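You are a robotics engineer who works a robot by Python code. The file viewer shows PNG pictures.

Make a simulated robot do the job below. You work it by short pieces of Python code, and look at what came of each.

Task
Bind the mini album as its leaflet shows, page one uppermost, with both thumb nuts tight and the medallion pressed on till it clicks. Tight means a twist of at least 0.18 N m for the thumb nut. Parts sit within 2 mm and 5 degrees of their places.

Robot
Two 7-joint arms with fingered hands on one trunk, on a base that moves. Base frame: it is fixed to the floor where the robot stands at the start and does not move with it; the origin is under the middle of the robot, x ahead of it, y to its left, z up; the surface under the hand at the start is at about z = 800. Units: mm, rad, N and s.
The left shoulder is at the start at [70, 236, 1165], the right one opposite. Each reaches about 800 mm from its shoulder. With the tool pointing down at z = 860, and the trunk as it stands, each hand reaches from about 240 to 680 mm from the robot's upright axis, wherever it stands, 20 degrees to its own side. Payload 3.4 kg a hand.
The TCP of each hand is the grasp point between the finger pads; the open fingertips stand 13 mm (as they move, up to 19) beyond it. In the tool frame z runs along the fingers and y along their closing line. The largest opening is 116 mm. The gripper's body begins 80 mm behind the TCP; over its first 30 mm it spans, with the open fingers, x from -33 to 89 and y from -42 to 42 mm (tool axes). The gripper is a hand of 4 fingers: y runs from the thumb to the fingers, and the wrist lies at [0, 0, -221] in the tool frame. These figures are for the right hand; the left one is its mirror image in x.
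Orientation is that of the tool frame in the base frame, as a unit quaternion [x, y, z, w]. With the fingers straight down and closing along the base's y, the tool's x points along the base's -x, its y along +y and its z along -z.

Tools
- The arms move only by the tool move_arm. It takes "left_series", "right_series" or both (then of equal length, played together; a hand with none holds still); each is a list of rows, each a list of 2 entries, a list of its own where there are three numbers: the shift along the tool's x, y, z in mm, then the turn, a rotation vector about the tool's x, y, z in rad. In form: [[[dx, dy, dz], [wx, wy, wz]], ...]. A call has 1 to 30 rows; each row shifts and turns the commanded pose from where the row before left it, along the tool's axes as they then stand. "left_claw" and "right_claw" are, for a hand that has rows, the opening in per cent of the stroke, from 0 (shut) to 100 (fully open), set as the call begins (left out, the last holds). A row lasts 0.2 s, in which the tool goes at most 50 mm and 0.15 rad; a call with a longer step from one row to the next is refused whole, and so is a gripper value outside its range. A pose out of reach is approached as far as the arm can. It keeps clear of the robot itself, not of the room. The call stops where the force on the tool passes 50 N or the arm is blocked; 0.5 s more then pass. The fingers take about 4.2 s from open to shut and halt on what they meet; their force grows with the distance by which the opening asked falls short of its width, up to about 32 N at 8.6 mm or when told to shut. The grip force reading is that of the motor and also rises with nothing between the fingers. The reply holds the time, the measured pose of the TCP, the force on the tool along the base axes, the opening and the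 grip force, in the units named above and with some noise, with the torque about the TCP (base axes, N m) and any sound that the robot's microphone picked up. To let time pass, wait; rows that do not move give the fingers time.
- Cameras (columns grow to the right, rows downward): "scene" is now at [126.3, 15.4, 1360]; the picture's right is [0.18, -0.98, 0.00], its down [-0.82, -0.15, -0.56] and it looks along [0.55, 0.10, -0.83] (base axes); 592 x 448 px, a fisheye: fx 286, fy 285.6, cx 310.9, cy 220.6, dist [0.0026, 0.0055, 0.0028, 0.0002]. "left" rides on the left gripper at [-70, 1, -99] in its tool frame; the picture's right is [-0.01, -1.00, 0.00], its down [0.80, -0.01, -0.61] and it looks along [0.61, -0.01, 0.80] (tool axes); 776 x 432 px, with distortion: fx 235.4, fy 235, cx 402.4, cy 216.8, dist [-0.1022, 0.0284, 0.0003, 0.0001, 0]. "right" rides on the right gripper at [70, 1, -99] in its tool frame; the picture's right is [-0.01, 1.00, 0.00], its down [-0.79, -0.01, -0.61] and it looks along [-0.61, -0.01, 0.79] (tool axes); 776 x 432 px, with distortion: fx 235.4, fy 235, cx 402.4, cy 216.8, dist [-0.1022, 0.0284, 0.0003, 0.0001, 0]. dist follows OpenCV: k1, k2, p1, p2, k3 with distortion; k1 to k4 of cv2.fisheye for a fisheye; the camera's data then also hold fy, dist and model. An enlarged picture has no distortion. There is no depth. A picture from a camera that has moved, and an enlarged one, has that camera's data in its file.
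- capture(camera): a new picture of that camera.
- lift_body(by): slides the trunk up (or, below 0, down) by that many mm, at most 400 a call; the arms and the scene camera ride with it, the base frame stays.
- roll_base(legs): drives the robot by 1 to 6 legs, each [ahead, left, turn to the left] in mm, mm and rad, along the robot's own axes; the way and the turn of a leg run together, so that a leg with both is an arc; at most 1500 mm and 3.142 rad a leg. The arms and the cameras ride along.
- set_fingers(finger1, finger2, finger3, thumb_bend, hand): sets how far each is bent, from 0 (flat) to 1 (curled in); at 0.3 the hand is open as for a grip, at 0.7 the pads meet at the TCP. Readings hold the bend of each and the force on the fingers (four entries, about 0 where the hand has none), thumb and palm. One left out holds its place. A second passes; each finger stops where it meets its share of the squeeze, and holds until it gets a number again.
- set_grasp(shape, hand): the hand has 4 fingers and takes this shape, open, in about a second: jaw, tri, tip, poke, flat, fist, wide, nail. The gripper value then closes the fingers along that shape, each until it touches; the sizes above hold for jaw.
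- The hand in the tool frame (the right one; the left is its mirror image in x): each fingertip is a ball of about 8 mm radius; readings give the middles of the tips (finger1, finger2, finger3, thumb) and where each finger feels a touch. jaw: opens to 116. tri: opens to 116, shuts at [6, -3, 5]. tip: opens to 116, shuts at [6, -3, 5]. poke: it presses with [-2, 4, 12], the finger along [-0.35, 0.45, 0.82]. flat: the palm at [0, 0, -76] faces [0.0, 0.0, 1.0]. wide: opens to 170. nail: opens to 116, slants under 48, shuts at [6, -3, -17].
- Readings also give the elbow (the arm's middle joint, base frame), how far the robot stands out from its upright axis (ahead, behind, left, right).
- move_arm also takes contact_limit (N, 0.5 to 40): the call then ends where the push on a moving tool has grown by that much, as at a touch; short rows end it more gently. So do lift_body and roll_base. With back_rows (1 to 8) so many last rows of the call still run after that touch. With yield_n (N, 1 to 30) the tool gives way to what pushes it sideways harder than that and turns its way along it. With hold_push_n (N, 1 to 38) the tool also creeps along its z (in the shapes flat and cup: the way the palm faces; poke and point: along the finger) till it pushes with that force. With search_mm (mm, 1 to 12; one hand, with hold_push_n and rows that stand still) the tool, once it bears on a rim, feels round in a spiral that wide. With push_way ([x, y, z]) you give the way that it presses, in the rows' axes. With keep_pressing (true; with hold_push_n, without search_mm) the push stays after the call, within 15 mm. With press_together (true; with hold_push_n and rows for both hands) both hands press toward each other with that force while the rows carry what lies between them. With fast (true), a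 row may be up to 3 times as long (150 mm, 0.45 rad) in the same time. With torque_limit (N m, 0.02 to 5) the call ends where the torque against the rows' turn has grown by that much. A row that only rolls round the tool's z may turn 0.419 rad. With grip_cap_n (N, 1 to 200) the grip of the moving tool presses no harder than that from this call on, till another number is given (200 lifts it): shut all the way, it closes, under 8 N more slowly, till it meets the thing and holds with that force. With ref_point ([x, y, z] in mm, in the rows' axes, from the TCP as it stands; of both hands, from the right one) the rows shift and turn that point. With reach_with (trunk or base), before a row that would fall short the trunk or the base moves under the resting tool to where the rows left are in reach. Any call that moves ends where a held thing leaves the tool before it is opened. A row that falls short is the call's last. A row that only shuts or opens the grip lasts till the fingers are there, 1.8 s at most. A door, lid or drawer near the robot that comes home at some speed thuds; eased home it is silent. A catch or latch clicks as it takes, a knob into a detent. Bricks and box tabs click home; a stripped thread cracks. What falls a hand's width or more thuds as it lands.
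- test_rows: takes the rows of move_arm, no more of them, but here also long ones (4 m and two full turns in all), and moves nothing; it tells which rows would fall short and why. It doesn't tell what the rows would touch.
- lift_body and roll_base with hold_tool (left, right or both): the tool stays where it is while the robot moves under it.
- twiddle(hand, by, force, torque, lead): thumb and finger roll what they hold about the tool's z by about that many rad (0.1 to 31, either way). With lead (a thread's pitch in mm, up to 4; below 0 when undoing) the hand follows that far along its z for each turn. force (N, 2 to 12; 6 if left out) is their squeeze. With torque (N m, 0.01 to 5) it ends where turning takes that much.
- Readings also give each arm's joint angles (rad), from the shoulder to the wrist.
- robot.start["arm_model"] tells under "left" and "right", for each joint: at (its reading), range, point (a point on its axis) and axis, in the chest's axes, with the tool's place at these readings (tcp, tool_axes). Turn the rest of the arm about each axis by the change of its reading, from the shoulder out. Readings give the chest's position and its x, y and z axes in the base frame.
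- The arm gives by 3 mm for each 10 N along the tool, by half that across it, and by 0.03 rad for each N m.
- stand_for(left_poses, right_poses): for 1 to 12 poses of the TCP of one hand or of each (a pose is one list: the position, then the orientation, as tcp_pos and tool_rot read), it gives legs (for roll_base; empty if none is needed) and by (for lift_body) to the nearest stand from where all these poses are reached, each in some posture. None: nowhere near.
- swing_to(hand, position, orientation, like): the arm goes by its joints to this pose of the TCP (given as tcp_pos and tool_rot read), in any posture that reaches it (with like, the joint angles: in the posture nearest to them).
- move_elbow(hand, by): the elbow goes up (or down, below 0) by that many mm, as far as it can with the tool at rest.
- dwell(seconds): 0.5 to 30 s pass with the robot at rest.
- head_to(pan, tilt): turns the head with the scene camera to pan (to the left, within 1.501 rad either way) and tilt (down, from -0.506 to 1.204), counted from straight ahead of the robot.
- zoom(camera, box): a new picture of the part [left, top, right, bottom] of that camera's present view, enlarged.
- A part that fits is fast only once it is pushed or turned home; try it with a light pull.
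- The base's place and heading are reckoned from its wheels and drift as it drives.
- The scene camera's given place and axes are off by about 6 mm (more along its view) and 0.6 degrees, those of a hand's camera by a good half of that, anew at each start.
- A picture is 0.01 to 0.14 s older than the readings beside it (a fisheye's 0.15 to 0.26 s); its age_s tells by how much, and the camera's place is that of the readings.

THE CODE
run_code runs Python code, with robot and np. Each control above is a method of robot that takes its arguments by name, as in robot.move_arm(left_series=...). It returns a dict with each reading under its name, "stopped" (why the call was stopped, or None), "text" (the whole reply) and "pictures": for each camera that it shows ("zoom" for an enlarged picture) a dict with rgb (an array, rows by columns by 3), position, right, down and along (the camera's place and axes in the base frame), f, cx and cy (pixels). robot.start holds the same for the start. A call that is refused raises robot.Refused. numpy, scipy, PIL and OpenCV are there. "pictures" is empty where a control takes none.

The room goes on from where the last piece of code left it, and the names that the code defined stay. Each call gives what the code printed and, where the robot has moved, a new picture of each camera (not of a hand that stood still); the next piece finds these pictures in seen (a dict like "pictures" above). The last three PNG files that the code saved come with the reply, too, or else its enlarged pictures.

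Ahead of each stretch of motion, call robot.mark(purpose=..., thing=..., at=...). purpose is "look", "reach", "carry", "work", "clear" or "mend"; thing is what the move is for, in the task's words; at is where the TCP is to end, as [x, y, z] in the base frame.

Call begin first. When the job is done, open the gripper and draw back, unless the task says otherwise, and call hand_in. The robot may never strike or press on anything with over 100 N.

Request:
begin()

```text
The code runs in /workdir/runs/start0.
time_s: 0.0
left_tcp_pos: [387.6, 328.5, 1079.8]
left_tool_rot: [0.001, 1.0, -0.001, -0.001]
left_force: [-0.4, 0.2, -0.1]
left_torque: [-0.01, 0.01, 0.0]
left_width: 115.7
left_finger_force: 0.0
left_shape: jaw
left_bend: [0.3, 0.3, 0.3, 0.3]
left_finger forces: [0.1, 0.0, 0.0, 0.1, 0.1, 0.1]
left_fingertips: [[-19.3, 65.5, 5.3], [18.9, 65.9, 5.7], [19.2, -65.3, 4.8], [-18.5, -65.7, 5.3]]
left_joint angles: [-0.159, 2.056, 0.398, 2.026, 2.091, -1.539, 2.155]
left_elbow: [119.0, 472.8, 1297.2]
right_tcp_pos: [458.9, -9.9, 1129.8]
right_tool_rot: [0.0, 1.0, -0.002, -0.002]
right_force: [-0.4, -1.0, 0.6]
right_torque: [-0.01, 0.0, 0.01]
right_width: 116.0
right_finger_force: 0.1
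right_shape: jaw
right_bend: [0.3, 0.3, 0.3, 0.3]
right_finger forces: [0.1, 0.1, 0.1, 0.1, 0.0, 0.1]
right_fingertips: [[18.9, 66.2, 4.6], [-19.4, 65.5, 5.3], [-19.3, -66.3, 5.4], [19.6, -66.1, 5.5]]
right_joint angles: [2.313, 0.182, -1.965, 1.361, -0.815, 1.541, 2.588]
right_elbow: [282.1, -259.0, 1341.2]
trunk travel left (down, up): [-672.0, 268.0]
robot x, y, heading: [0.4, -1.6, -0.002]
stands out: [508.0, 263.0, 551.0, 330.0]
chest position: [3.0, 2.5, 1166.0]
chest axes: [[1.0, 0.0, -0.0024], [0.0, 1.0, -0.0012], [0.0024, 0.0012, 1.0]]
head pan, tilt: [0.185, 0.977]
at 0 s; pictures: scene, right, left
```

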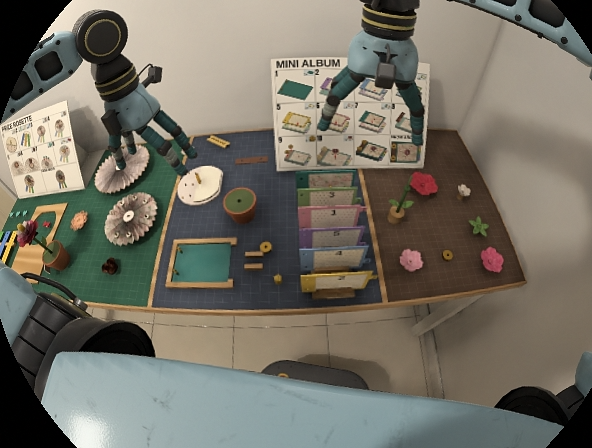

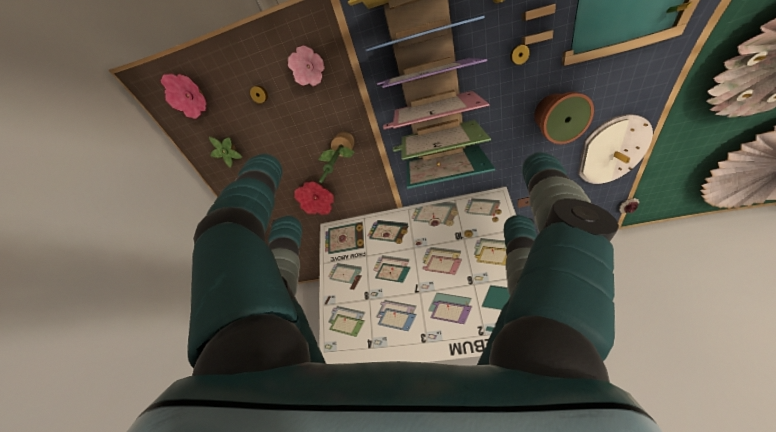

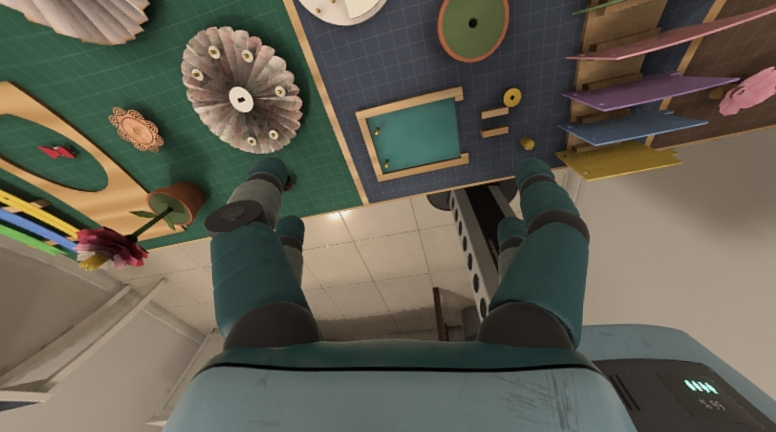

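```python
from PIL import Image
import cv2, json
print(robot.start.keys())
print(robot.start['arm_model'])
for k,p in robot.start['pictures'].items():
    print(k,{a:b for a,b in p.items() if a!='rgb'})
def Z(cam,box,name=None,rot=False):
    r=robot.zoom(camera=cam,box=box)
    p=r['pictures']['zoom']
    if name:
        im=Image.fromarray(p['rgb'])
        if rot: im=im.rotate(180)
        im.save(name)
    return p
p=Z('right',[310,180,530,370],'a.png',True)
print({a:b for a,b in p.items() if a!='rgb'},p['rgb'].shape)
p=Z('scene',[265,50,440,180],'b.png')
p=Z('scene',[155,150,395,310],'c.png')
```

```text
dict_keys(['stopped', 'text', 'time_s', 'left_tcp_pos', 'left_tool_rot', 'left_force', 'left_torque', 'left_width', 'left_finger_force', 'left_shape', 'left_bend', 'left_finger forces', 'left_fingertips', 'left_joint angles', 'left_elbow', 'right_tcp_pos', 'right_tool_rot', 'right_force', 'right_torque', 'right_width', 'right_finger_force', 'right_shape', 'right_bend', 'right_finger forces', 'right_fingertips', 'right_joint angles', 'right_elbow', 'trunk travel left (down, up)', 'robot x, y, heading', 'stands out', 'chest position', 'chest axes', 'head pan, tilt', 'pictures', 'arm_model'])
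{'left': {'at': [-0.15952, 2.05652, 0.39776, 2.02545, 2.0916, -1.53938, 2.15478], 'range': [[-1.15192, 2.96706], [-0.40143, 2.56563], [-2.56563, 2.56563], [0.03491, 2.51327], [-2.86234, 2.86234], [-2.00713, 2.00713], [-3.00197, 3.00197]], 'point': [[67.2, 167.8, 0.5], [67.2, 234.7, 0.5], [73.2, 307.2, 38.5], [114.9, 471.2, 132.5], [209.9, 438.2, 144.0], [382.1, 324.5, 138.1], [382.3, 324.6, 83.1]], 'axis': [[0.0, -1.0, -0.0012], [0.9877, 0.0002, -0.1565], [-0.0731, -0.8837, -0.4622], [0.2549, 0.4315, -0.8653], [-0.8341, 0.5508, 0.029], [-0.5511, -0.8344, -0.0034], [-0.0039, -0.0015, 1.0]], 'slides': [False, False, False, False, False, False, False], 'tcp': [382.9, 324.8, -83.4], 'tool_axes': [[-1.0, -0.0003, -0.0039], [-0.0004, 1.0, 0.0015], [0.0039, 0.0015, -1.0]]}, 'right': {'at': [2.31274, 0.18117, -1.96507, 1.36153, -0.81594, 1.5413, 2.58902], 'range': [[-1.15192, 2.96706], [-0.40143, 2.56563], [-2.56563, 2.56563], [0.03491, 2.51327], [-2.86234, 2.86234], [-2.00713, 2.00713], [-3.00197, 3.00197]], 'point': [[67.2, -170.6, 0.0], [67.2, -237.5, 0.0], [126.6, -252.4, 54.6], [276.1, -261.0, 177.3], [345.0, -188.8, 194.4], [453.3, -13.2, 188.9], [453.5, -13.1, 133.9]], 'axis': [[0.0, -1.0, -0.0012], [0.6775, 0.0009, -0.7355], [0.7235, -0.181, 0.6662], [-0.5746, 0.377, 0.7264], [0.5245, 0.851, -0.0267], [-0.8513, 0.5246, -0.0024], [0.0035, 0.0011, -1.0]], 'slides': [False, False, False, False, False, False, False], 'tcp': [454.1, -12.9, -32.5], 'tool_axes': [[-1.0, -0.0003, -0.0035], [-0.0003, 1.0, 0.0011], [0.0035, 0.0011, -1.0]]}}
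scene {'position': array([ 126.3,   15.4, 1360. ]), 'right': array([ 1.844e-01, -9.829e-01,  8.000e-04]), 'down': array([-0.8158, -0.1535, -0.5575]), 'along': array([ 0.5481,  0.1022, -0.8302]), 'f': 286.0, 'cx': 310.9, 'cy': 220.6, 'fy': 285.6, 'dist': array([0.0026, 0.0055, 0.0028, 0.0002]), 'model': 'fisheye', 'age_s': 0.225}
right {'position': array([ 389. ,   -9. , 1227.6]), 'right': array([ 0.0099,  1.    , -0.0022]), 'down': array([ 0.7966, -0.0066,  0.6045]), 'along': array([ 0.6044, -0.0077, -0.7966]), 'f': 235.4, 'cx': 402.4, 'cy': 216.8, 'fy': 235.0, 'dist': array([-1.022e-01,  2.840e-02,  3.000e-04,  1.000e-04,  0.000e+00]), 'model': 'radial', 'age_s': 0.095}
left {'position': array([ 458.7,  327.2, 1177.6]), 'right': array([ 9.7e-03, -1.0e+00,  9.0e-04]), 'down': array([-0.7944, -0.0072,  0.6074]), 'along': array([-0.6072, -0.0066, -0.7944]), 'f': 235.4, 'cx': 402.4, 'cy': 216.8, 'fy': 235.0, 'dist': array([-1.022e-01,  2.840e-02,  3.000e-04,  1.000e-04,  0.000e+00]), 'model': 'radial', 'age_s': 0.102}
{'position': array([ 389. ,   -9. , 1227.6]), 'right': array([ 0.0099,  1.    , -0.0022]), 'down': array([ 0.7966, -0.0066,  0.6045]), 'along': array([ 0.6044, -0.0077, -0.7966]), 'f': 508.2, 'cx': 346.1, 'cy': 82.2, 'age_s': 0.095} (436, 776, 3)
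at 0 s; pictures: a.png, b.png, c.png
```

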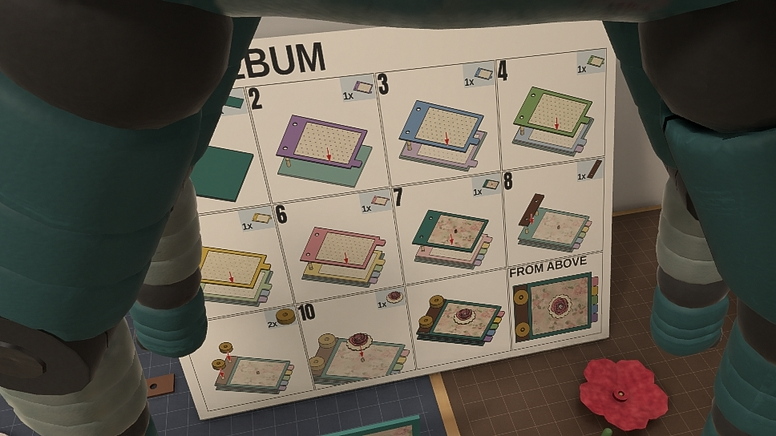

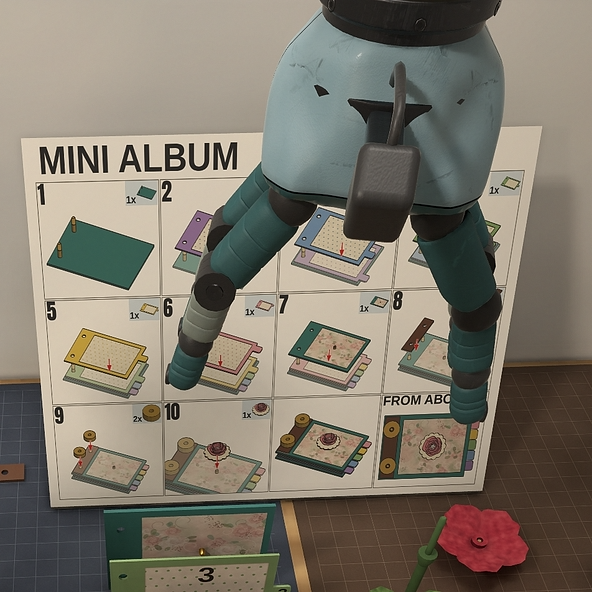

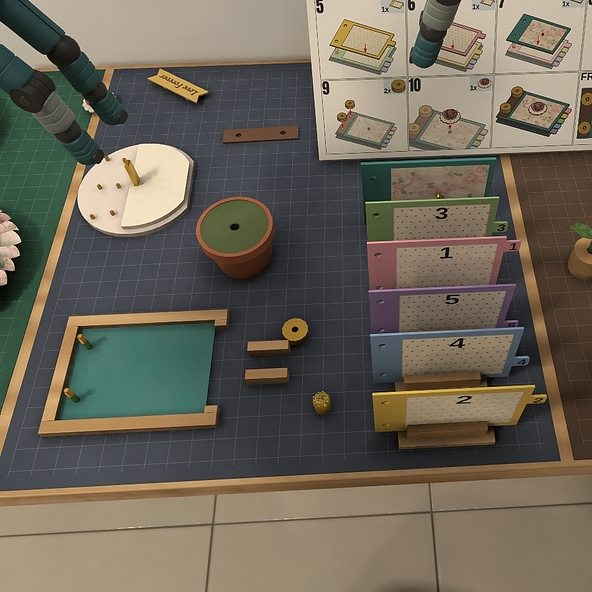

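```python
p=Z('right',[320,205,420,265],'a.png',True)
p=Z('right',[400,190,510,250],'b.png',True)
p=Z('scene',[160,125,280,205],'c.png')
```

```text
at 0 s; pictures: a.png, b.png, c.png
```

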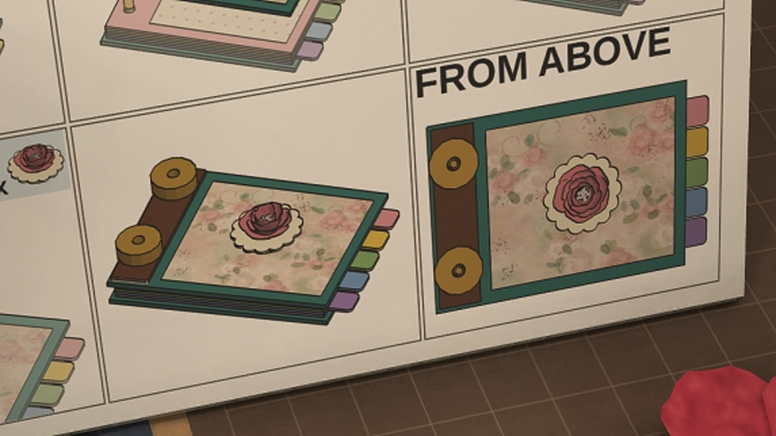

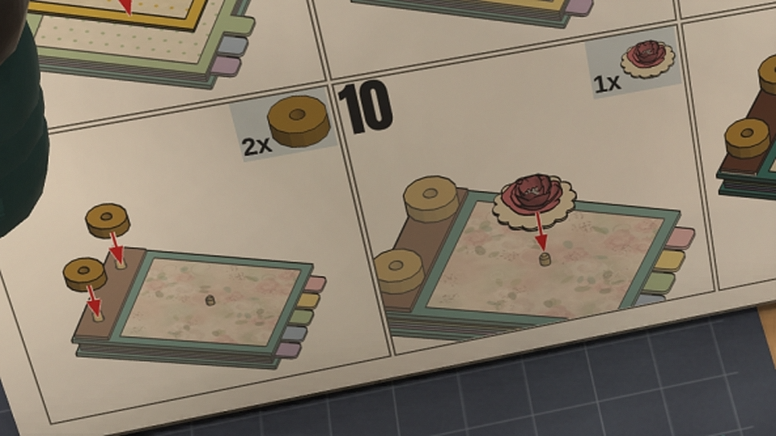

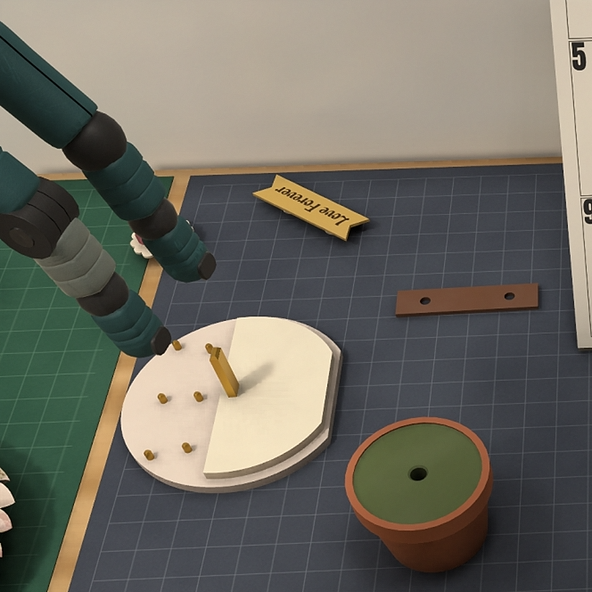

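```python
p=Z('left',[345,70,555,190],'a.png',True)
p=Z('right',[500,100,680,230],'b.png',True)
p=Z('left',[540,0,776,200],'c.png',True)
```

```text
at 0 s; pictures: a.png, b.png, c.png
```

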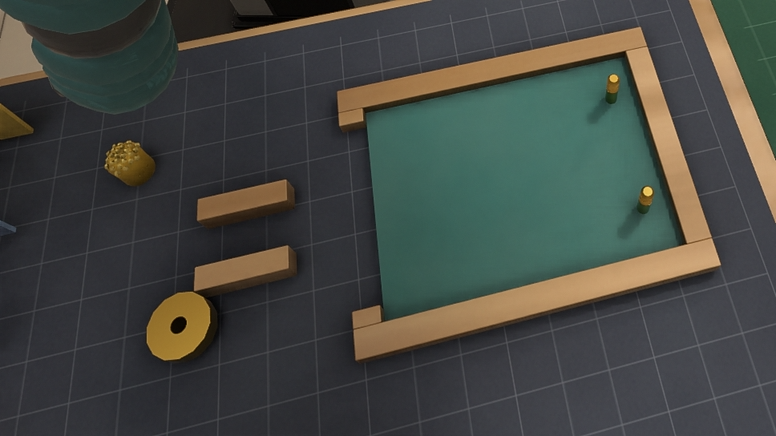

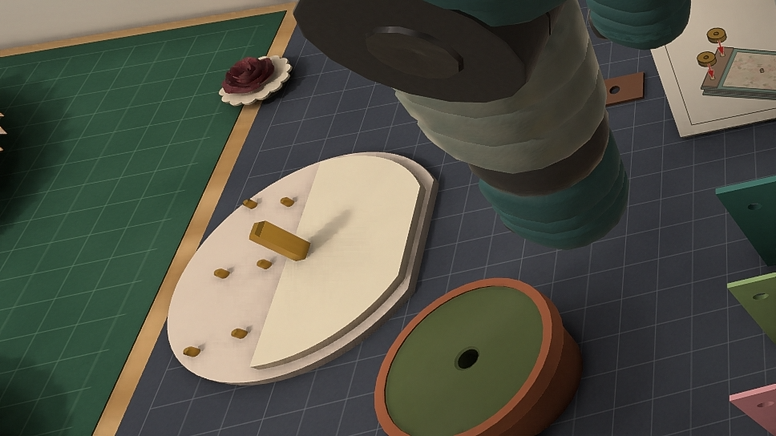

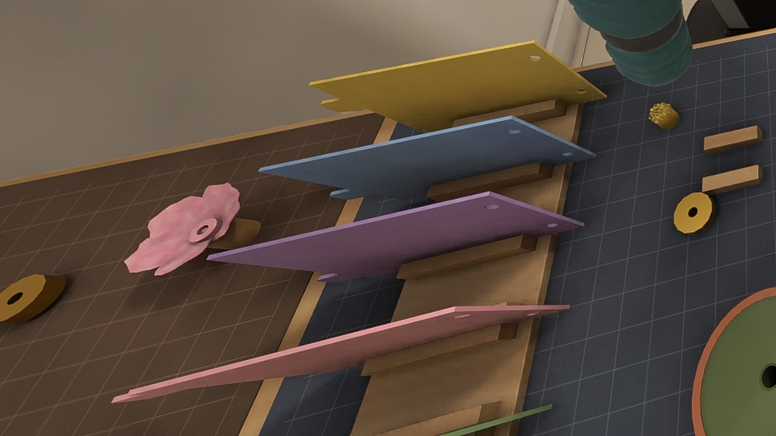

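```python
pR_rack=Z('right',[340,0,520,200],'a.png',True)
pS_rack=Z('scene',[285,215,385,305],'b.png')
pS_rack2=Z('scene',[285,160,375,250],'c.png')
```

```text
at 0 s; pictures: a.png, b.png, c.png
```

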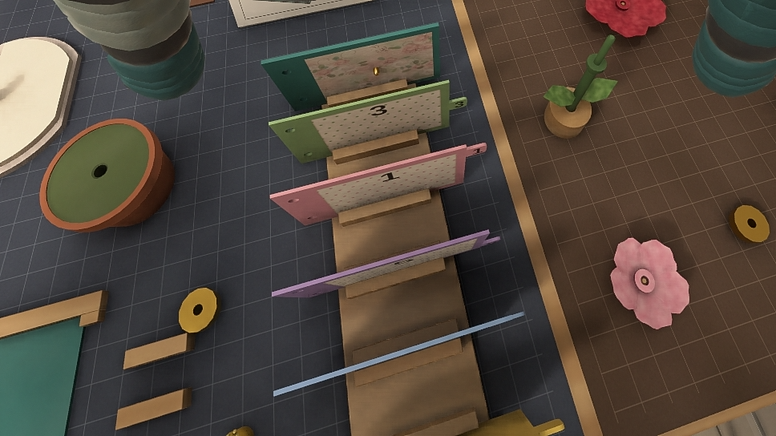

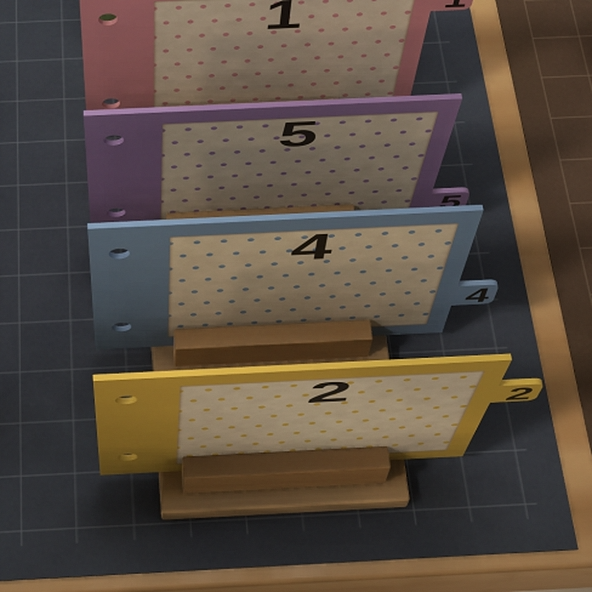

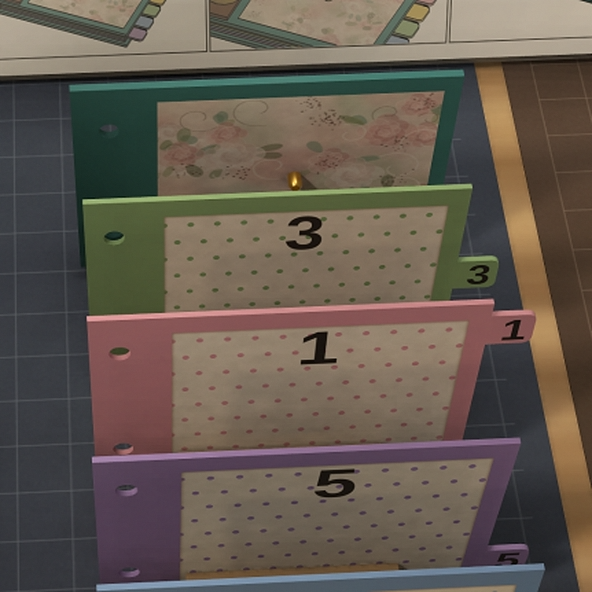

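```python
pS_jig=Z('scene',[160,220,250,305],'a.png')
pS_nut1=Z('scene',[235,230,295,290],'b.png')
pS_nut2=Z('scene',[390,200,510,300],'c.png')
```

```text
at 0 s; pictures: a.png, b.png, c.png
```

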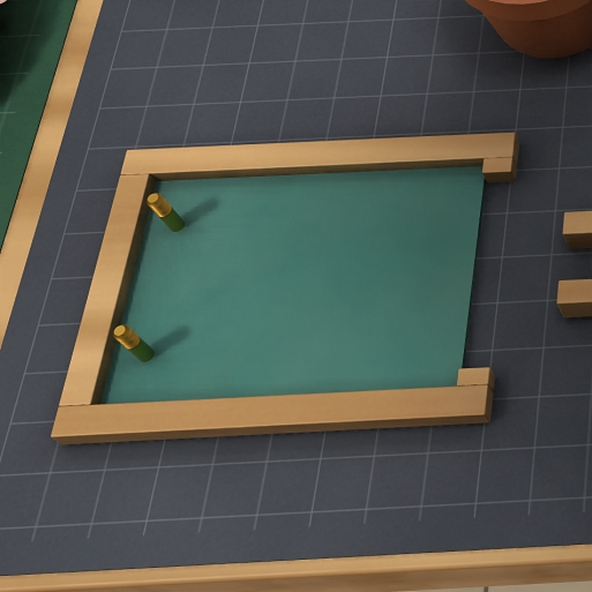

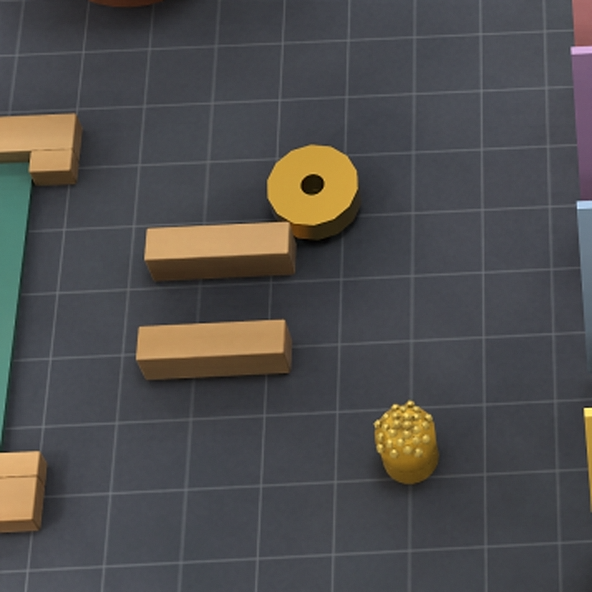

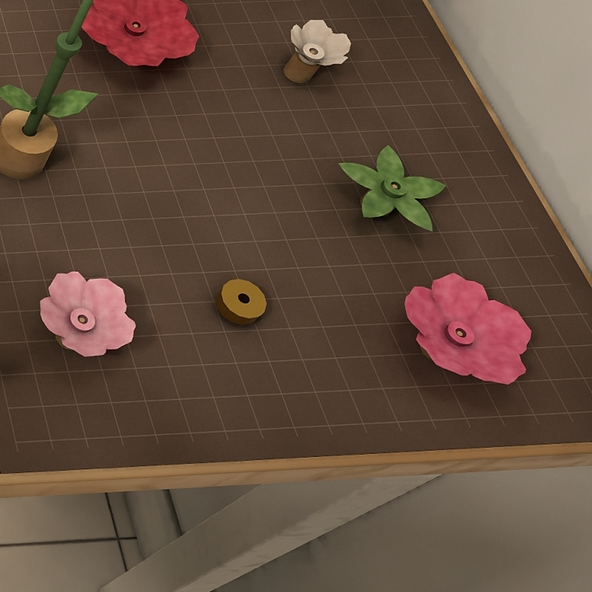

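```python
from scipy.spatial.transform import Rotation as Rot
from scipy.optimize import least_squares
np.set_printoptions(precision=2,suppress=True,linewidth=150)
def ray(p,u,v):
    fy=p.get('fy',p['f'])
    if 'dist' in p and p.get('model')=='fisheye':
        K=np.array([[p['f'],0,p['cx']],[0,fy,p['cy']],[0,0,1]])
        xy=cv2.fisheye.undistortPoints(np.array([[[u,v]]],float),K,np.array(p['dist']))[0,0]
    elif 'dist' in p:
        K=np.array([[p['f'],0,p['cx']],[0,fy,p['cy']],[0,0,1]])
        xy=cv2.undistortPointsIter(np.array([[[u,v]]],float),K,np.array(p['dist']),None,None,(3,100,1e-9))[0,0]
    else:
        xy=[(u-p['cx'])/p['f'],(v-p['cy'])/fy]
    d=np.array(p['right'])*xy[0]+np.array(p['down'])*xy[1]+np.array(p['along'])
    return np.array(p['position'],float),d/np.linalg.norm(d)
def proj(p,X):
    X=np.atleast_2d(np.array(X,float))-np.array(p['position'])
    c=np.stack([X@p['right'],X@p['down'],X@p['along']],1)
    x=c[:,0]/c[:,2];y=c[:,1]/c[:,2]
    fy=p.get('fy',p['f'])
    if 'dist' in p and p.get('model')=='fisheye':
        r=np.hypot(x,y);th=np.arctan(r);k=p['dist']
        td=th*(1+k[0]*th**2+k[1]*th**4+k[2]*th**6+k[3]*th**8);s=td/np.maximum(r,1e-9);x=x*s;y=y*s
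    elif 'dist' in p:
        k=p['dist'];r2=x*x+y*y;s=1+k[0]*r2+k[1]*r2*r2+k[4]*r2**3
        x,y=x*s+2*k[2]*x*y+k[3]*(r2+2*x*x),y*s+k[2]*(r2+2*y*y)+2*k[3]*x*y
    return np.stack([p['f']*x+p['cx'],fy*y+p['cy']],1)
def onz(p,u,v,z):
    o,d=ray(p,u,v);return o+d*(z-o[2])/d[2]
def tri(obs):
    A=np.zeros((3,3));b=np.zeros(3);rs=[]
    for p,u,v in obs:
        o,d=ray(p,u,v);M=np.eye(3)-np.outer(d,d);A+=M;b+=M@o;rs.append((o,M))
    X=np.linalg.solve(A,b)
    return X,[round(float(np.linalg.norm(M@(X-o))),2) for o,M in rs]
def ZA(cam,X,half,name=None,rot=False,base=None):
    # zoom at world point
    b=base if base is not None else robot.capture(camera=cam)['pictures'][cam]
    u,v=proj(b,X)[0]
    H,W=b['rgb'].shape[:2]
    hw=half*(776/432 if cam!='scene' else 1)
    box=[int(round(max(0,u-hw))),int(round(max(0,v-half))),int(round(min(W,u+hw))),int(round(min(H,v+half)))]
    return Z(cam,box,name,rot)
S0=robot.start['pictures']
pL_jig=Z('left',[350,80,480,185],'a.png')
pR_jig=Z('right',[500,0,710,80],'b.png')
pL_nut=Z('left',[470,80,550,160],'c.png')
for q in (pL_jig,pR_jig,pL_nut,pS_jig,pS_nut1): print({a:b for a,b in q.items() if a!='rgb'},q['rgb'].shape)
```

```text
{'position': array([ 458.7,  327.2, 1177.6]), 'right': array([ 0.01, -1.  ,  0.  ]), 'down': array([-0.79, -0.01,  0.61]), 'along': array([-0.61, -0.01, -0.79]), 'f': 922.0, 'cx': 335.8, 'cy': 561.1, 'age_s': 0.102} (436, 776, 3)
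{'position': array([ 389. ,   -9. , 1227.6]), 'right': array([ 0.01,  1.  , -0.  ]), 'down': array([ 0.8 , -0.01,  0.6 ]), 'along': array([ 0.6 , -0.01, -0.8 ]), 'f': 786.9, 'cx': -343.0, 'cy': 858.8, 'age_s': 0.095} (436, 776, 3)
{'position': array([ 458.7,  327.2, 1177.6]), 'right': array([ 0.01, -1.  ,  0.  ]), 'down': array([-0.79, -0.01,  0.61]), 'along': array([-0.61, -0.01, -0.79]), 'f': 1152.8, 'cx': -166.8, 'cy': 718.9, 'age_s': 0.102} (436, 776, 3)
{'position': array([ 126.3,   15.4, 1360. ]), 'right': array([ 0.18, -0.98,  0.  ]), 'down': array([-0.82, -0.15, -0.56]), 'along': array([ 0.55,  0.1 , -0.83]), 'f': 1536.8, 'cx': 924.2, 'cy': 38.6, 'age_s': 0.225} (592, 592, 3)
{'position': array([ 126.3,   15.4, 1360. ]), 'right': array([ 0.18, -0.98,  0.  ]), 'down': array([-0.82, -0.15, -0.56]), 'along': array([ 0.55,  0.1 , -0.83]), 'f': 2208.4, 'cx': 663.9, 'cy': -21.1, 'age_s': 0.225} (592, 592, 3)
at 0 s; pictures: a.png, b.png, c.png
```

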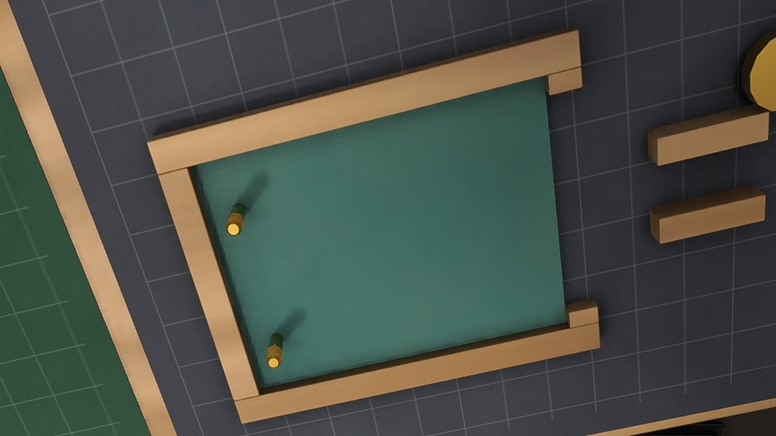

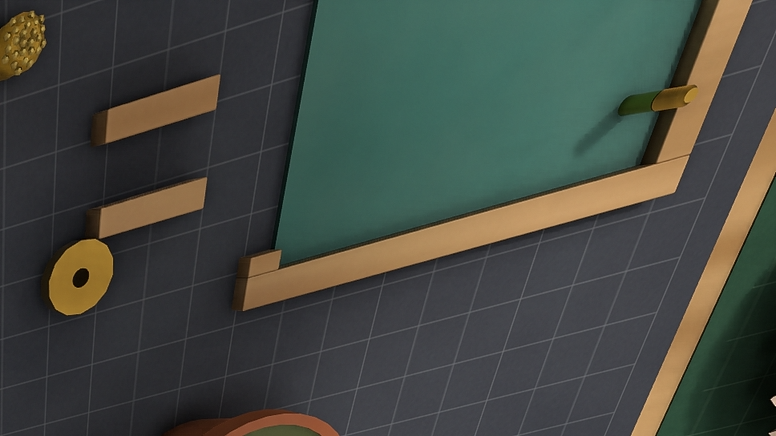

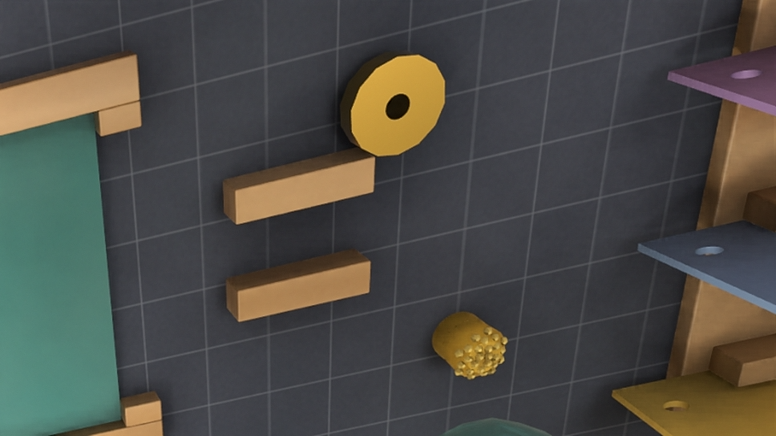

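```python
pts={
'nut1':[(pS_nut1,312.5,184),(pL_nut,398,106),(pR_jig,81,277.5)],
'postF':[(pS_jig,153,200),(pL_jig,233,229),(pR_jig,690,94.5)],
'postN':[(pS_jig,120,331),(pL_jig,273.5,362.5)],
'jFL':[(pS_jig,127,151),(pL_jig,147.5,142.5),(pR_jig,676,192)],
'jFR':[(pS_jig,515,133),(pL_jig,579,31),(pR_jig,244,310)],
'jNL':[(pS_jig,52,436),(pL_jig,243,422.5)],
'jNR':[(pS_jig,489,413),(pL_jig,600,348)],
}
for k,o in pts.items():
    print(k,*tri(o))
    if len(o)==3:
        print('   SL',*tri(o[:2]),'SR',*tri([o[0],o[2]]),'LR',*tri(o[1:]))
def rr(u,v): return (775-u,435-v)
pg={
'p4L':[(pS_rack,88,224),(pR_rack,*rr(274,394))],
'p4R':[(pS_rack,482,206),(pR_rack,*rr(523,314))],
'p5L':[(pS_rack,84,111),(pR_rack,*rr(272,293))],
'p5R':[(pS_rack,461,95),(pR_rack,*rr(488,231))],
'p1L':[(pS_rack2,87,316),(pR_rack,*rr(270,196))],
'p1R':[(pS_rack2,494,300),(pR_rack,*rr(467,146))],
'p3L':[(pS_rack2,83,200),(pR_rack,*rr(269,122))],
'p3R':[(pS_rack2,472,185),(pR_rack,*rr(450,81))],
'cL':[(pS_rack2,70,86),(pR_rack,*rr(262,62))],
'cR':[(pS_rack2,463,71),(pR_rack,*rr(438,24))],
}
for k,o in pg.items(): print(k,*tri(o))
```

```text
nut1 [398.59 167.23 816.09] [1.45, 1.82, 2.73]
   SL [400.24 166.72 814.18] [0.21, 0.21] SR [395.76 164.38 823.9 ] [0.49, 0.49] LR [398.18 167.92 815.7 ] [2.19, 2.19]
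postF [346.57 363.38 830.56] [2.59, 1.84, 3.13]
   SL [347.73 363.71 826.71] [0.89, 0.89] SR [344.54 357.36 837.97] [1.69, 1.69] LR [346.44 364.48 831.5 ] [2.18, 2.18]
postN [294.26 350.06 827.78] [0.97, 0.97]
jFL [372.69 394.85 814.42] [2.69, 1.75, 3.02]
   SL [373.87 395.51 809.92] [0.85, 0.85] SR [370.39 388.9  821.39] [1.92, 1.92] LR [372.78 395.58 816.15] [2.0, 2.0]
jFR [410.06 241.75 812.83] [1.97, 1.52, 2.53]
   SL [411.49 241.24 809.96] [0.5, 0.5] SR [407.37 237.98 819.93] [1.17, 1.17] LR [409.83 242.75 813.48] [1.79, 1.79]
jNL [256.91 365.87 810.71] [0.91, 0.91]
jNR [294.37 211.65 810.48] [1.43, 1.43]
p4L [359.42  78.72 908.8 ] [0.34, 0.34]
p4R [390.47 -47.18 906.82] [4.31, 4.31]
p5L [401.4   89.15 907.11] [0.12, 0.12]
p5R [430.83 -33.79 907.11] [0.9, 0.9]
p1L [451.53 101.51 906.63] [0.19, 0.19]
p1R [480.89 -22.45 906.71] [1.34, 1.34]
p3L [499.04 113.26 903.98] [0.02, 0.02]
p3R [527.88 -11.6  904.77] [1.46, 1.46]
cL [541.85 126.44 909.79] [0.3, 0.3]
cR [572.83  -3.19 910.13] [1.04, 1.04]
at 0 s; pictures: none, as the robot has not moved
```

```python
TH=np.radians(13.65)
U=np.array([np.cos(TH),np.sin(TH),0]);V=np.array([-np.sin(TH),np.cos(TH),0]);K=np.array([0,0,1.])
def T2B(u,v,z): return U*u+V*v+K*z
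def B2T(X): X=np.array(X,float); return np.stack([X@U,X@V,X@K],-1)
def ortho(p,u0,u1,v0,v1,z,s,grid=None):
    # picture: up = +u, left = +v
    us=np.arange(u1,u0,-1/s);vs=np.arange(v1,v0,-1/s)
    UU,VV=np.meshgrid(us,vs,indexing='ij')
    X=UU.reshape(-1,1)*U+VV.reshape(-1,1)*V+K*z
    m=proj(p,X).astype(np.float32).reshape(len(us),len(vs),2)
    im=cv2.remap(p['rgb'],m[...,0],m[...,1],cv2.INTER_CUBIC)
    if grid:
        im=im.copy()
        for u in np.arange(np.ceil(u0/grid)*grid,u1,grid):
            y=int(round((u1-u)*s));cv2.line(im,(0,y),(12,y),(255,255,0),1);cv2.putText(im,'%g'%u,(14,y+4),0,0.4,(255,255,0),1)
        for v in np.arange(np.ceil(v0/grid)*grid,v1,grid):
            x=int(round((v1-v)*s));cv2.line(im,(x,0),(x,12),(255,255,0),1);cv2.putText(im,'%g'%v,(x-12,24),0,0.4,(255,255,0),1)
    return im
def save(im,n): Image.fromarray(im).save(n)
pS_all=Z('scene',[140,100,520,330])
save(ortho(pS_all,240,840,-520,420,801,1.2,50),'a.png')
for k,o in {**pts,**pg}.items(): print(k,B2T(tri(o[:2])[0]))
pS_Lh=Z('scene',[70,50,210,190],'b.png')
pL_f=Z('left',[450,140,640,260],'c.png')
```

```text
nut1 [428.28  67.56 814.18]
postF [423.74 271.37 826.71]
postN [368.56 270.73 827.78]
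jFL [456.65 296.11 809.92]
jFR [456.79 137.32 809.96]
jNL [336.   294.9  810.71]
jNR [336.   136.21 810.48]
p4L [367.84  -8.32 908.8 ]
p4R [ 368.31 -137.99  906.82]
p5L [411.1   -8.09 907.11]
p5R [ 410.69 -134.51  907.11]
p1L [462.73  -7.91 906.63]
p1R [ 462.01 -135.3   906.71]
p3L [511.68  -7.71 903.98]
p3R [ 510.23 -135.85  904.77]
cL [556.39  -5.01 909.79]
cR [ 555.89 -138.28  910.13]
at 0 s; pictures: a.png, b.png, c.png
```

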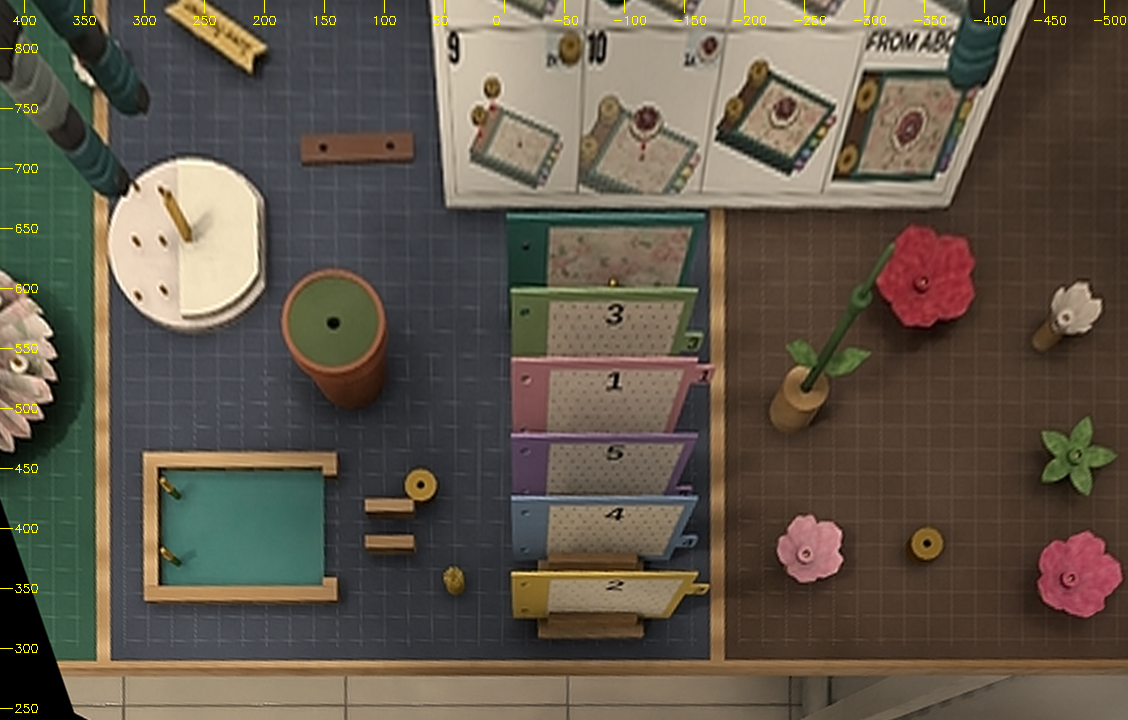

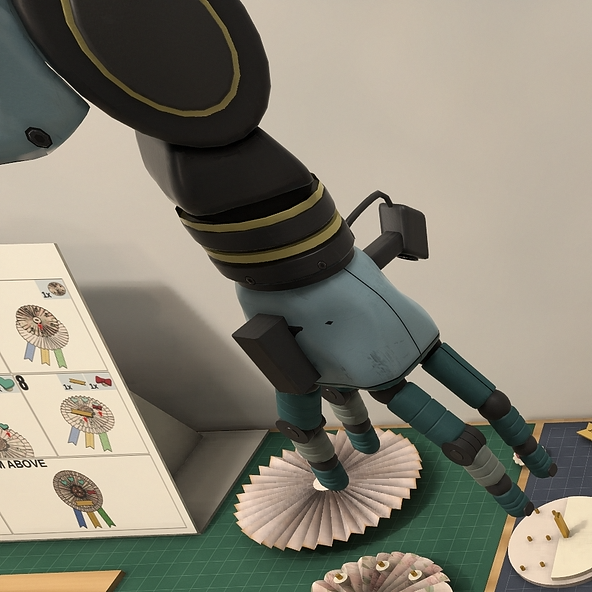

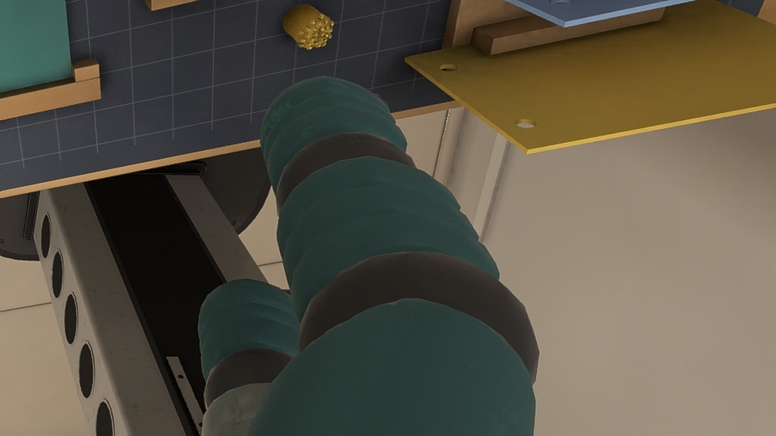

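```python
pS_Rf=Z('scene',[305,60,385,140],'a.png')
pS_Lf=Z('scene',[135,105,205,180],'b.png')
pS_Rf2=Z('scene',[375,70,450,150],'c.png')
st=robot.start
def pose(r,h): return np.array(r[h+'_tcp_pos'],float),Rot.from_quat(r[h+'_tool_rot']).as_matrix()
P,R=pose(st,'right')
for t in st['right_fingertips']: print(proj(pS_Rf,P+R@np.array(t)),proj(pS_Rf2,P+R@np.array(t)))
P,R=pose(st,'left')
for t in st['left_fingertips']: print(proj(pS_Lf,P+R@np.array(t)),proj(pL_f,P+R@np.array(t)))
print(pS_Rf['f'],pS_Lf['f'])
```

```text
[[145.69 486.49]] [[-268.57  441.98]]
[[174.24 388.9 ]] [[-241.98  351.07]]
[[747.42 451.99]] [[291.97 409.84]]
[[753.7  562.32]] [[297.81 512.61]]
[[ 11.8  337.02]] [[-589.05  126.47]]
[[-79.54 437.32]] [[-513.82  325.49]]
[[404.99 505.52]] [[236.95 337.38]]
[[475.99 402.35]] [[313.4  141.54]]
1665.4 1632.3
at 0 s; pictures: a.png, b.png, c.png
```

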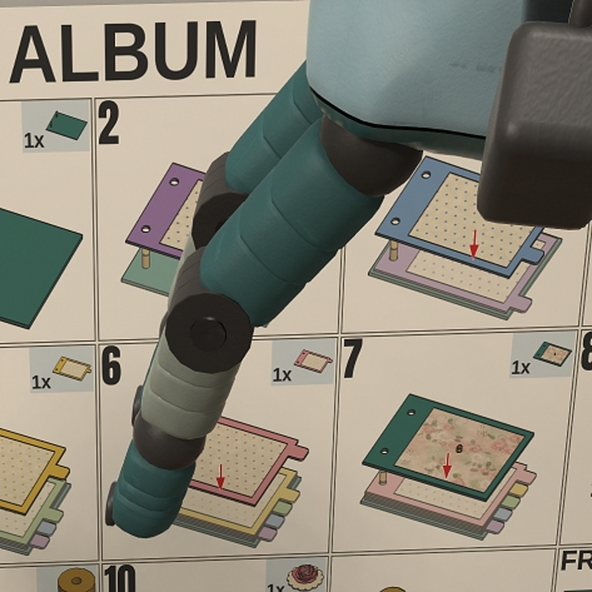

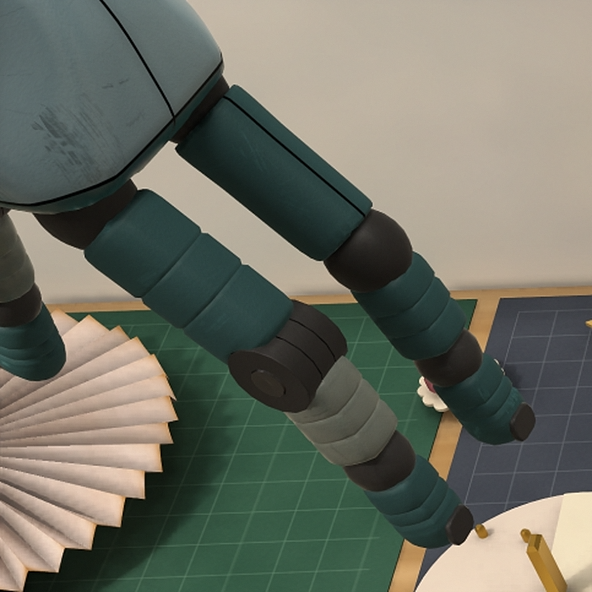

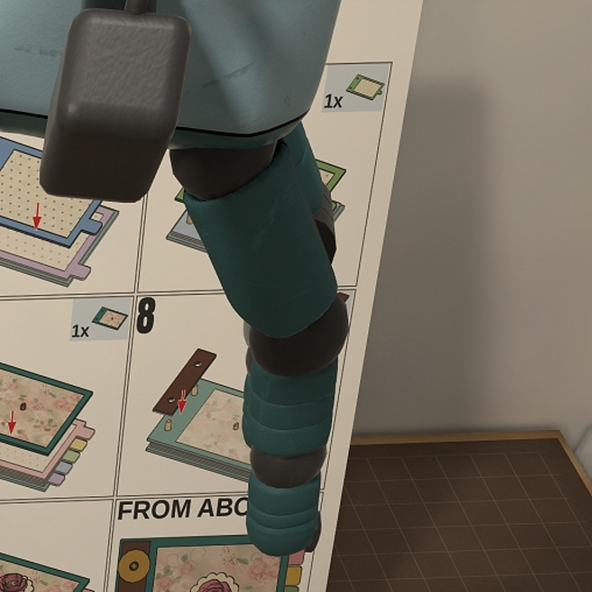

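```python
rs=[robot.capture(camera='left') for i in range(4)]
print(rs[0].keys())
print(rs[0]['text'])
for r in rs: print(r.get('left_tcp_pos'),r.get('left_tool_rot'),r['pictures']['left']['position'],np.round(r['pictures']['left']['along'],4).tolist())
AM=robot.start['arm_model']
def fk(h,q,full=False):
    m=AM[h];Rr=np.eye(3);t=np.zeros(3);pts=[];axs=[]
    for i in range(7):
        a=np.array(m['axis'][i]);a=a/np.linalg.norm(a);p=np.array(m['point'][i])
        pts.append(Rr@p+t);axs.append(Rr@a)
        Ri=Rot.from_rotvec(a*(q[i]-m['at'][i])).as_matrix()
        t=Rr@(p-Ri@p)+t;Rr=Rr@Ri
    P=Rr@np.array(m['tcp'])+t;Rt=Rr@np.array(m['tool_axes']).T
    return (P,Rt,np.array(pts),np.array(axs)) if full else (P,Rt)
CH=np.array([3,2.5,1166.])
def ik(h,P,Rt,q0,ch=None,it=60,center=0.05):
    ch=CH if ch is None else ch
    q=np.array(q0,float);rg=np.array(AM[h]['range']);mid=rg.mean(1);hw=(rg[:,1]-rg[:,0])/2
    for k in range(it):
        p,r,pts,axs=fk(h,q,True)
        e=np.r_[(P-ch-p)/300,Rot.from_matrix(Rt@r.T).as_rotvec()]
        J=np.vstack([np.cross(axs,p-pts).T/300,axs.T])
        Ji=J.T@np.linalg.inv(J@J.T+1e-4*np.eye(6))
        g=-((q-mid)/hw)**5*center*(k<it-10)*5
        dq=Ji@e+(np.eye(7)-Ji@J)@g
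        n=np.abs(dq).max()
        if n>0.3:dq*=0.3/n
        q=np.clip(q+dq,rg[:,0],rg[:,1])
    return q,np.linalg.norm(e),np.min(hw-np.abs(q-mid)),pts[3]+ch,pts[5]+ch
def RM(x,z):
    x=np.array(x,float);z=np.array(z,float);z=z/np.linalg.norm(z);x=x-z*(x@z);x/=np.linalg.norm(x)
    return np.stack([x,np.cross(z,x),z],1)
def rotv(a,d): return Rot.from_rotvec(np.array(a)*np.radians(d)).as_matrix()
def hand_over(c,yaw,tilt):
    M=rotv(K,yaw)@rotv(V,tilt)
    a=M@V;b=M@K;n=M@(-U)
    return (c-38*a+35*b,RM(-a,-b)),(c+28*a,RM(a,-n)),(a,b,n)
qR=ik('right',T2B(411,-110,897),RM(-V,-K),st['right_joint angles']);print(qR)
print(ik('right',T2B(556,-110,897),RM(-V,-K),qR[0]))
print(ik('right',T2B(320,-110,897),RM(-V,-K),qR[0]))
qL=ik('left',T2B(396,246,822),RM(V,-K),st['left_joint angles']);print(qL)
for c,yaw,tilt in [((400,20,990),-50,35),((380,20,980),-55,40),((380,0,980),-45,35),((380,30,970),-60,40),((400,-20,990),-45,30),((400,-20,990),-60,30)]:
    hr,hl,_=hand_over(T2B(*c),yaw,tilt)
    print(c,yaw,tilt);print('  R',*ik('right',*hr,qR[0]));print('  L',*ik('left',*hl,qL[0]));print('  Lpre',*ik('left',hl[0]-40*hl[1][:,2],hl[1],qL[0]))
```

```text
dict_keys(['stopped', 'text', 'taken', 'pictures'])
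taken
None None [ 458.7  327.2 1177.6] [-0.6072, -0.0066, -0.7944]
None None [ 458.7  327.2 1177.6] [-0.6072, -0.0066, -0.7944]
None None [ 458.7  327.2 1177.6] [-0.6072, -0.0066, -0.7944]
None None [ 458.7  327.2 1177.6] [-0.6072, -0.0066, -0.7944]
(array([ 1.62,  0.33, -1.77,  1.71, -1.54,  1.38,  1.13]), np.float64(1.1974104143825282e-15), np.float64(0.6265373975688708), array([ 338.13, -296.54, 1174.95]), array([ 425.38,   -9.95, 1118.4 ]))
(array([ 1.51, -0.11, -1.66,  0.7 , -1.54,  1.47,  0.58]), np.float64(8.237248074956499e-16), np.float64(0.28893962601409373), array([ 338.21, -175.95, 1147.48]), array([ 566.26,   24.27, 1118.4 ]))
(array([ 1.65,  0.45, -1.8 ,  2.1 , -1.61,  1.37,  1.4 ]), np.float64(4.880199464008196e-16), np.float64(0.417770595521592), array([ 327.98, -329.98, 1179.45]), array([ 336.96,  -31.43, 1118.4 ]))
(array([-0.6 ,  1.87,  0.05,  2.26,  1.4 , -0.97,  1.08]), np.float64(6.769626753068788e-16), np.float64(0.25668693840048773), array([ 139.89,  498.14, 1218.27]), array([ 326.83,  332.45, 1043.5 ]))
(400, 20, 990) -50 35
  R [ 1.71  0.25 -1.65  1.44 -0.83  1.41  1.77] 4.394795973875803e-16 0.5959628346242034 [ 339.93 -274.82 1202.15] [ 479.9    -4.   1200.01]
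  L [ 0.03  1.59 -0.3   2.51  0.65 -0.67  0.89] 0.36087174634440083 0.0 [  97.77  510.81 1164.14] [ 292.5   283.17 1107.58]
  Lpre [ 0.68  2.09 -0.83  2.51  0.77 -0.33  0.98] 0.7148216418019951 0.0 [  10.78  484.52 1271.04] [ 269.29  361.2  1166.6 ]
(380, 20, 980) -55 40
  R [ 1.63  0.36 -1.62  1.6  -0.85  1.31  1.86] 4.171003175282755e-16 0.6975879204319586 [ 335.67 -305.23 1181.57] [ 463.16  -28.36 1176.39]
  L [-0.26  1.69  0.02  2.51  0.81 -0.62  0.8 ] 0.36045926663303257 0.0 [ 106.61  508.56 1192.38] [ 295.39  281.08 1117.81]
  Lpre [ 0.61  2.06 -0.73  2.51  1.16 -0.36  0.61] 0.6449748420381654 0.0 [  22.58  487.04 1271.1 ] [ 276.36  348.86 1173.9 ]
(380, 0, 980) -45 35
  R [ 1.7   0.31 -1.66  1.51 -0.84  1.44  1.69] 4.72356219405698e-16 0.5682764176190671 [ 337.44 -291.22 1198.74] [ 475.09  -19.35 1190.01]
  L [-0.52  1.92  0.21  2.51  0.26 -0.78  1.53] 0.5783845872215081 0.0 [ 143.36  492.39 1238.3 ] [ 295.55  263.15 1107.04]
  Lpre [ 0.95  2.57 -0.98  2.51  0.62 -0.08  1.26] 1.3166424690382714 0.0 [ -96.13  405.98 1306.01] [ 199.06  422.05 1231.54]
(380, 30, 970) -60 40
  R [ 1.61  0.38 -1.61  1.66 -0.9   1.22  1.97] 5.518499167871618e-16 0.7798288625876449 [ 334.82 -309.47 1175.01] [ 448.44  -26.71 1166.39]
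  L [-0.07  1.69 -0.21  2.51  0.95 -0.52  0.56] 0.24372309853001786 0.0 [ 100.    509.5  1190.89] [ 291.7   287.43 1107.95]
  Lpre [ 0.35  2.11 -0.57  2.51  1.24 -0.19  0.45] 0.45125279120220263 0.0 [  49.46  479.58 1294.76] [ 281.26  338.96 1155.33]
(400, -20, 990) -45 30
  R [ 1.77  0.31 -1.68  1.48 -0.86  1.48  1.67] 4.3598027330336297e-16 0.528711372229892 [ 334.91 -290.62 1215.83] [ 483.13  -24.25 1212.03]
  L [-0.75  2.13  0.44  2.51  0.07 -0.82  1.83] 0.3732993374427799 0.0 [ 195.58  461.93 1263.44] [ 295.24  223.27 1102.05]
  Lpre [ 1.04  2.57 -1.11  2.51  0.33 -0.13  1.46] 1.438222045536785 0.0 [-108.92  407.52 1286.99] [ 186.67  434.29 1217.36]
(400, -20, 990) -60 30
  R [ 1.76  0.42 -1.66  1.66 -0.92  1.32  1.98] 3.026264143063031e-16 0.6829846591549285 [ 327.13 -321.1  1213.13] [ 454.41  -44.09 1212.03]
  L [ 0.19  1.2  -0.47  2.51  0.8  -0.74  0.41] 0.10013756451930102 0.0 [ 116.52  487.41 1062.19] [ 293.25  241.06 1094.11]
  Lpre [ 0.14  1.74 -0.4   2.51  0.69 -0.37  0.83] 0.3402981534084772 0.0 [  91.35  508.59 1205.65] [ 291.91  296.36 1118.02]
at 0 s; pictures: none, as the robot has not moved
```

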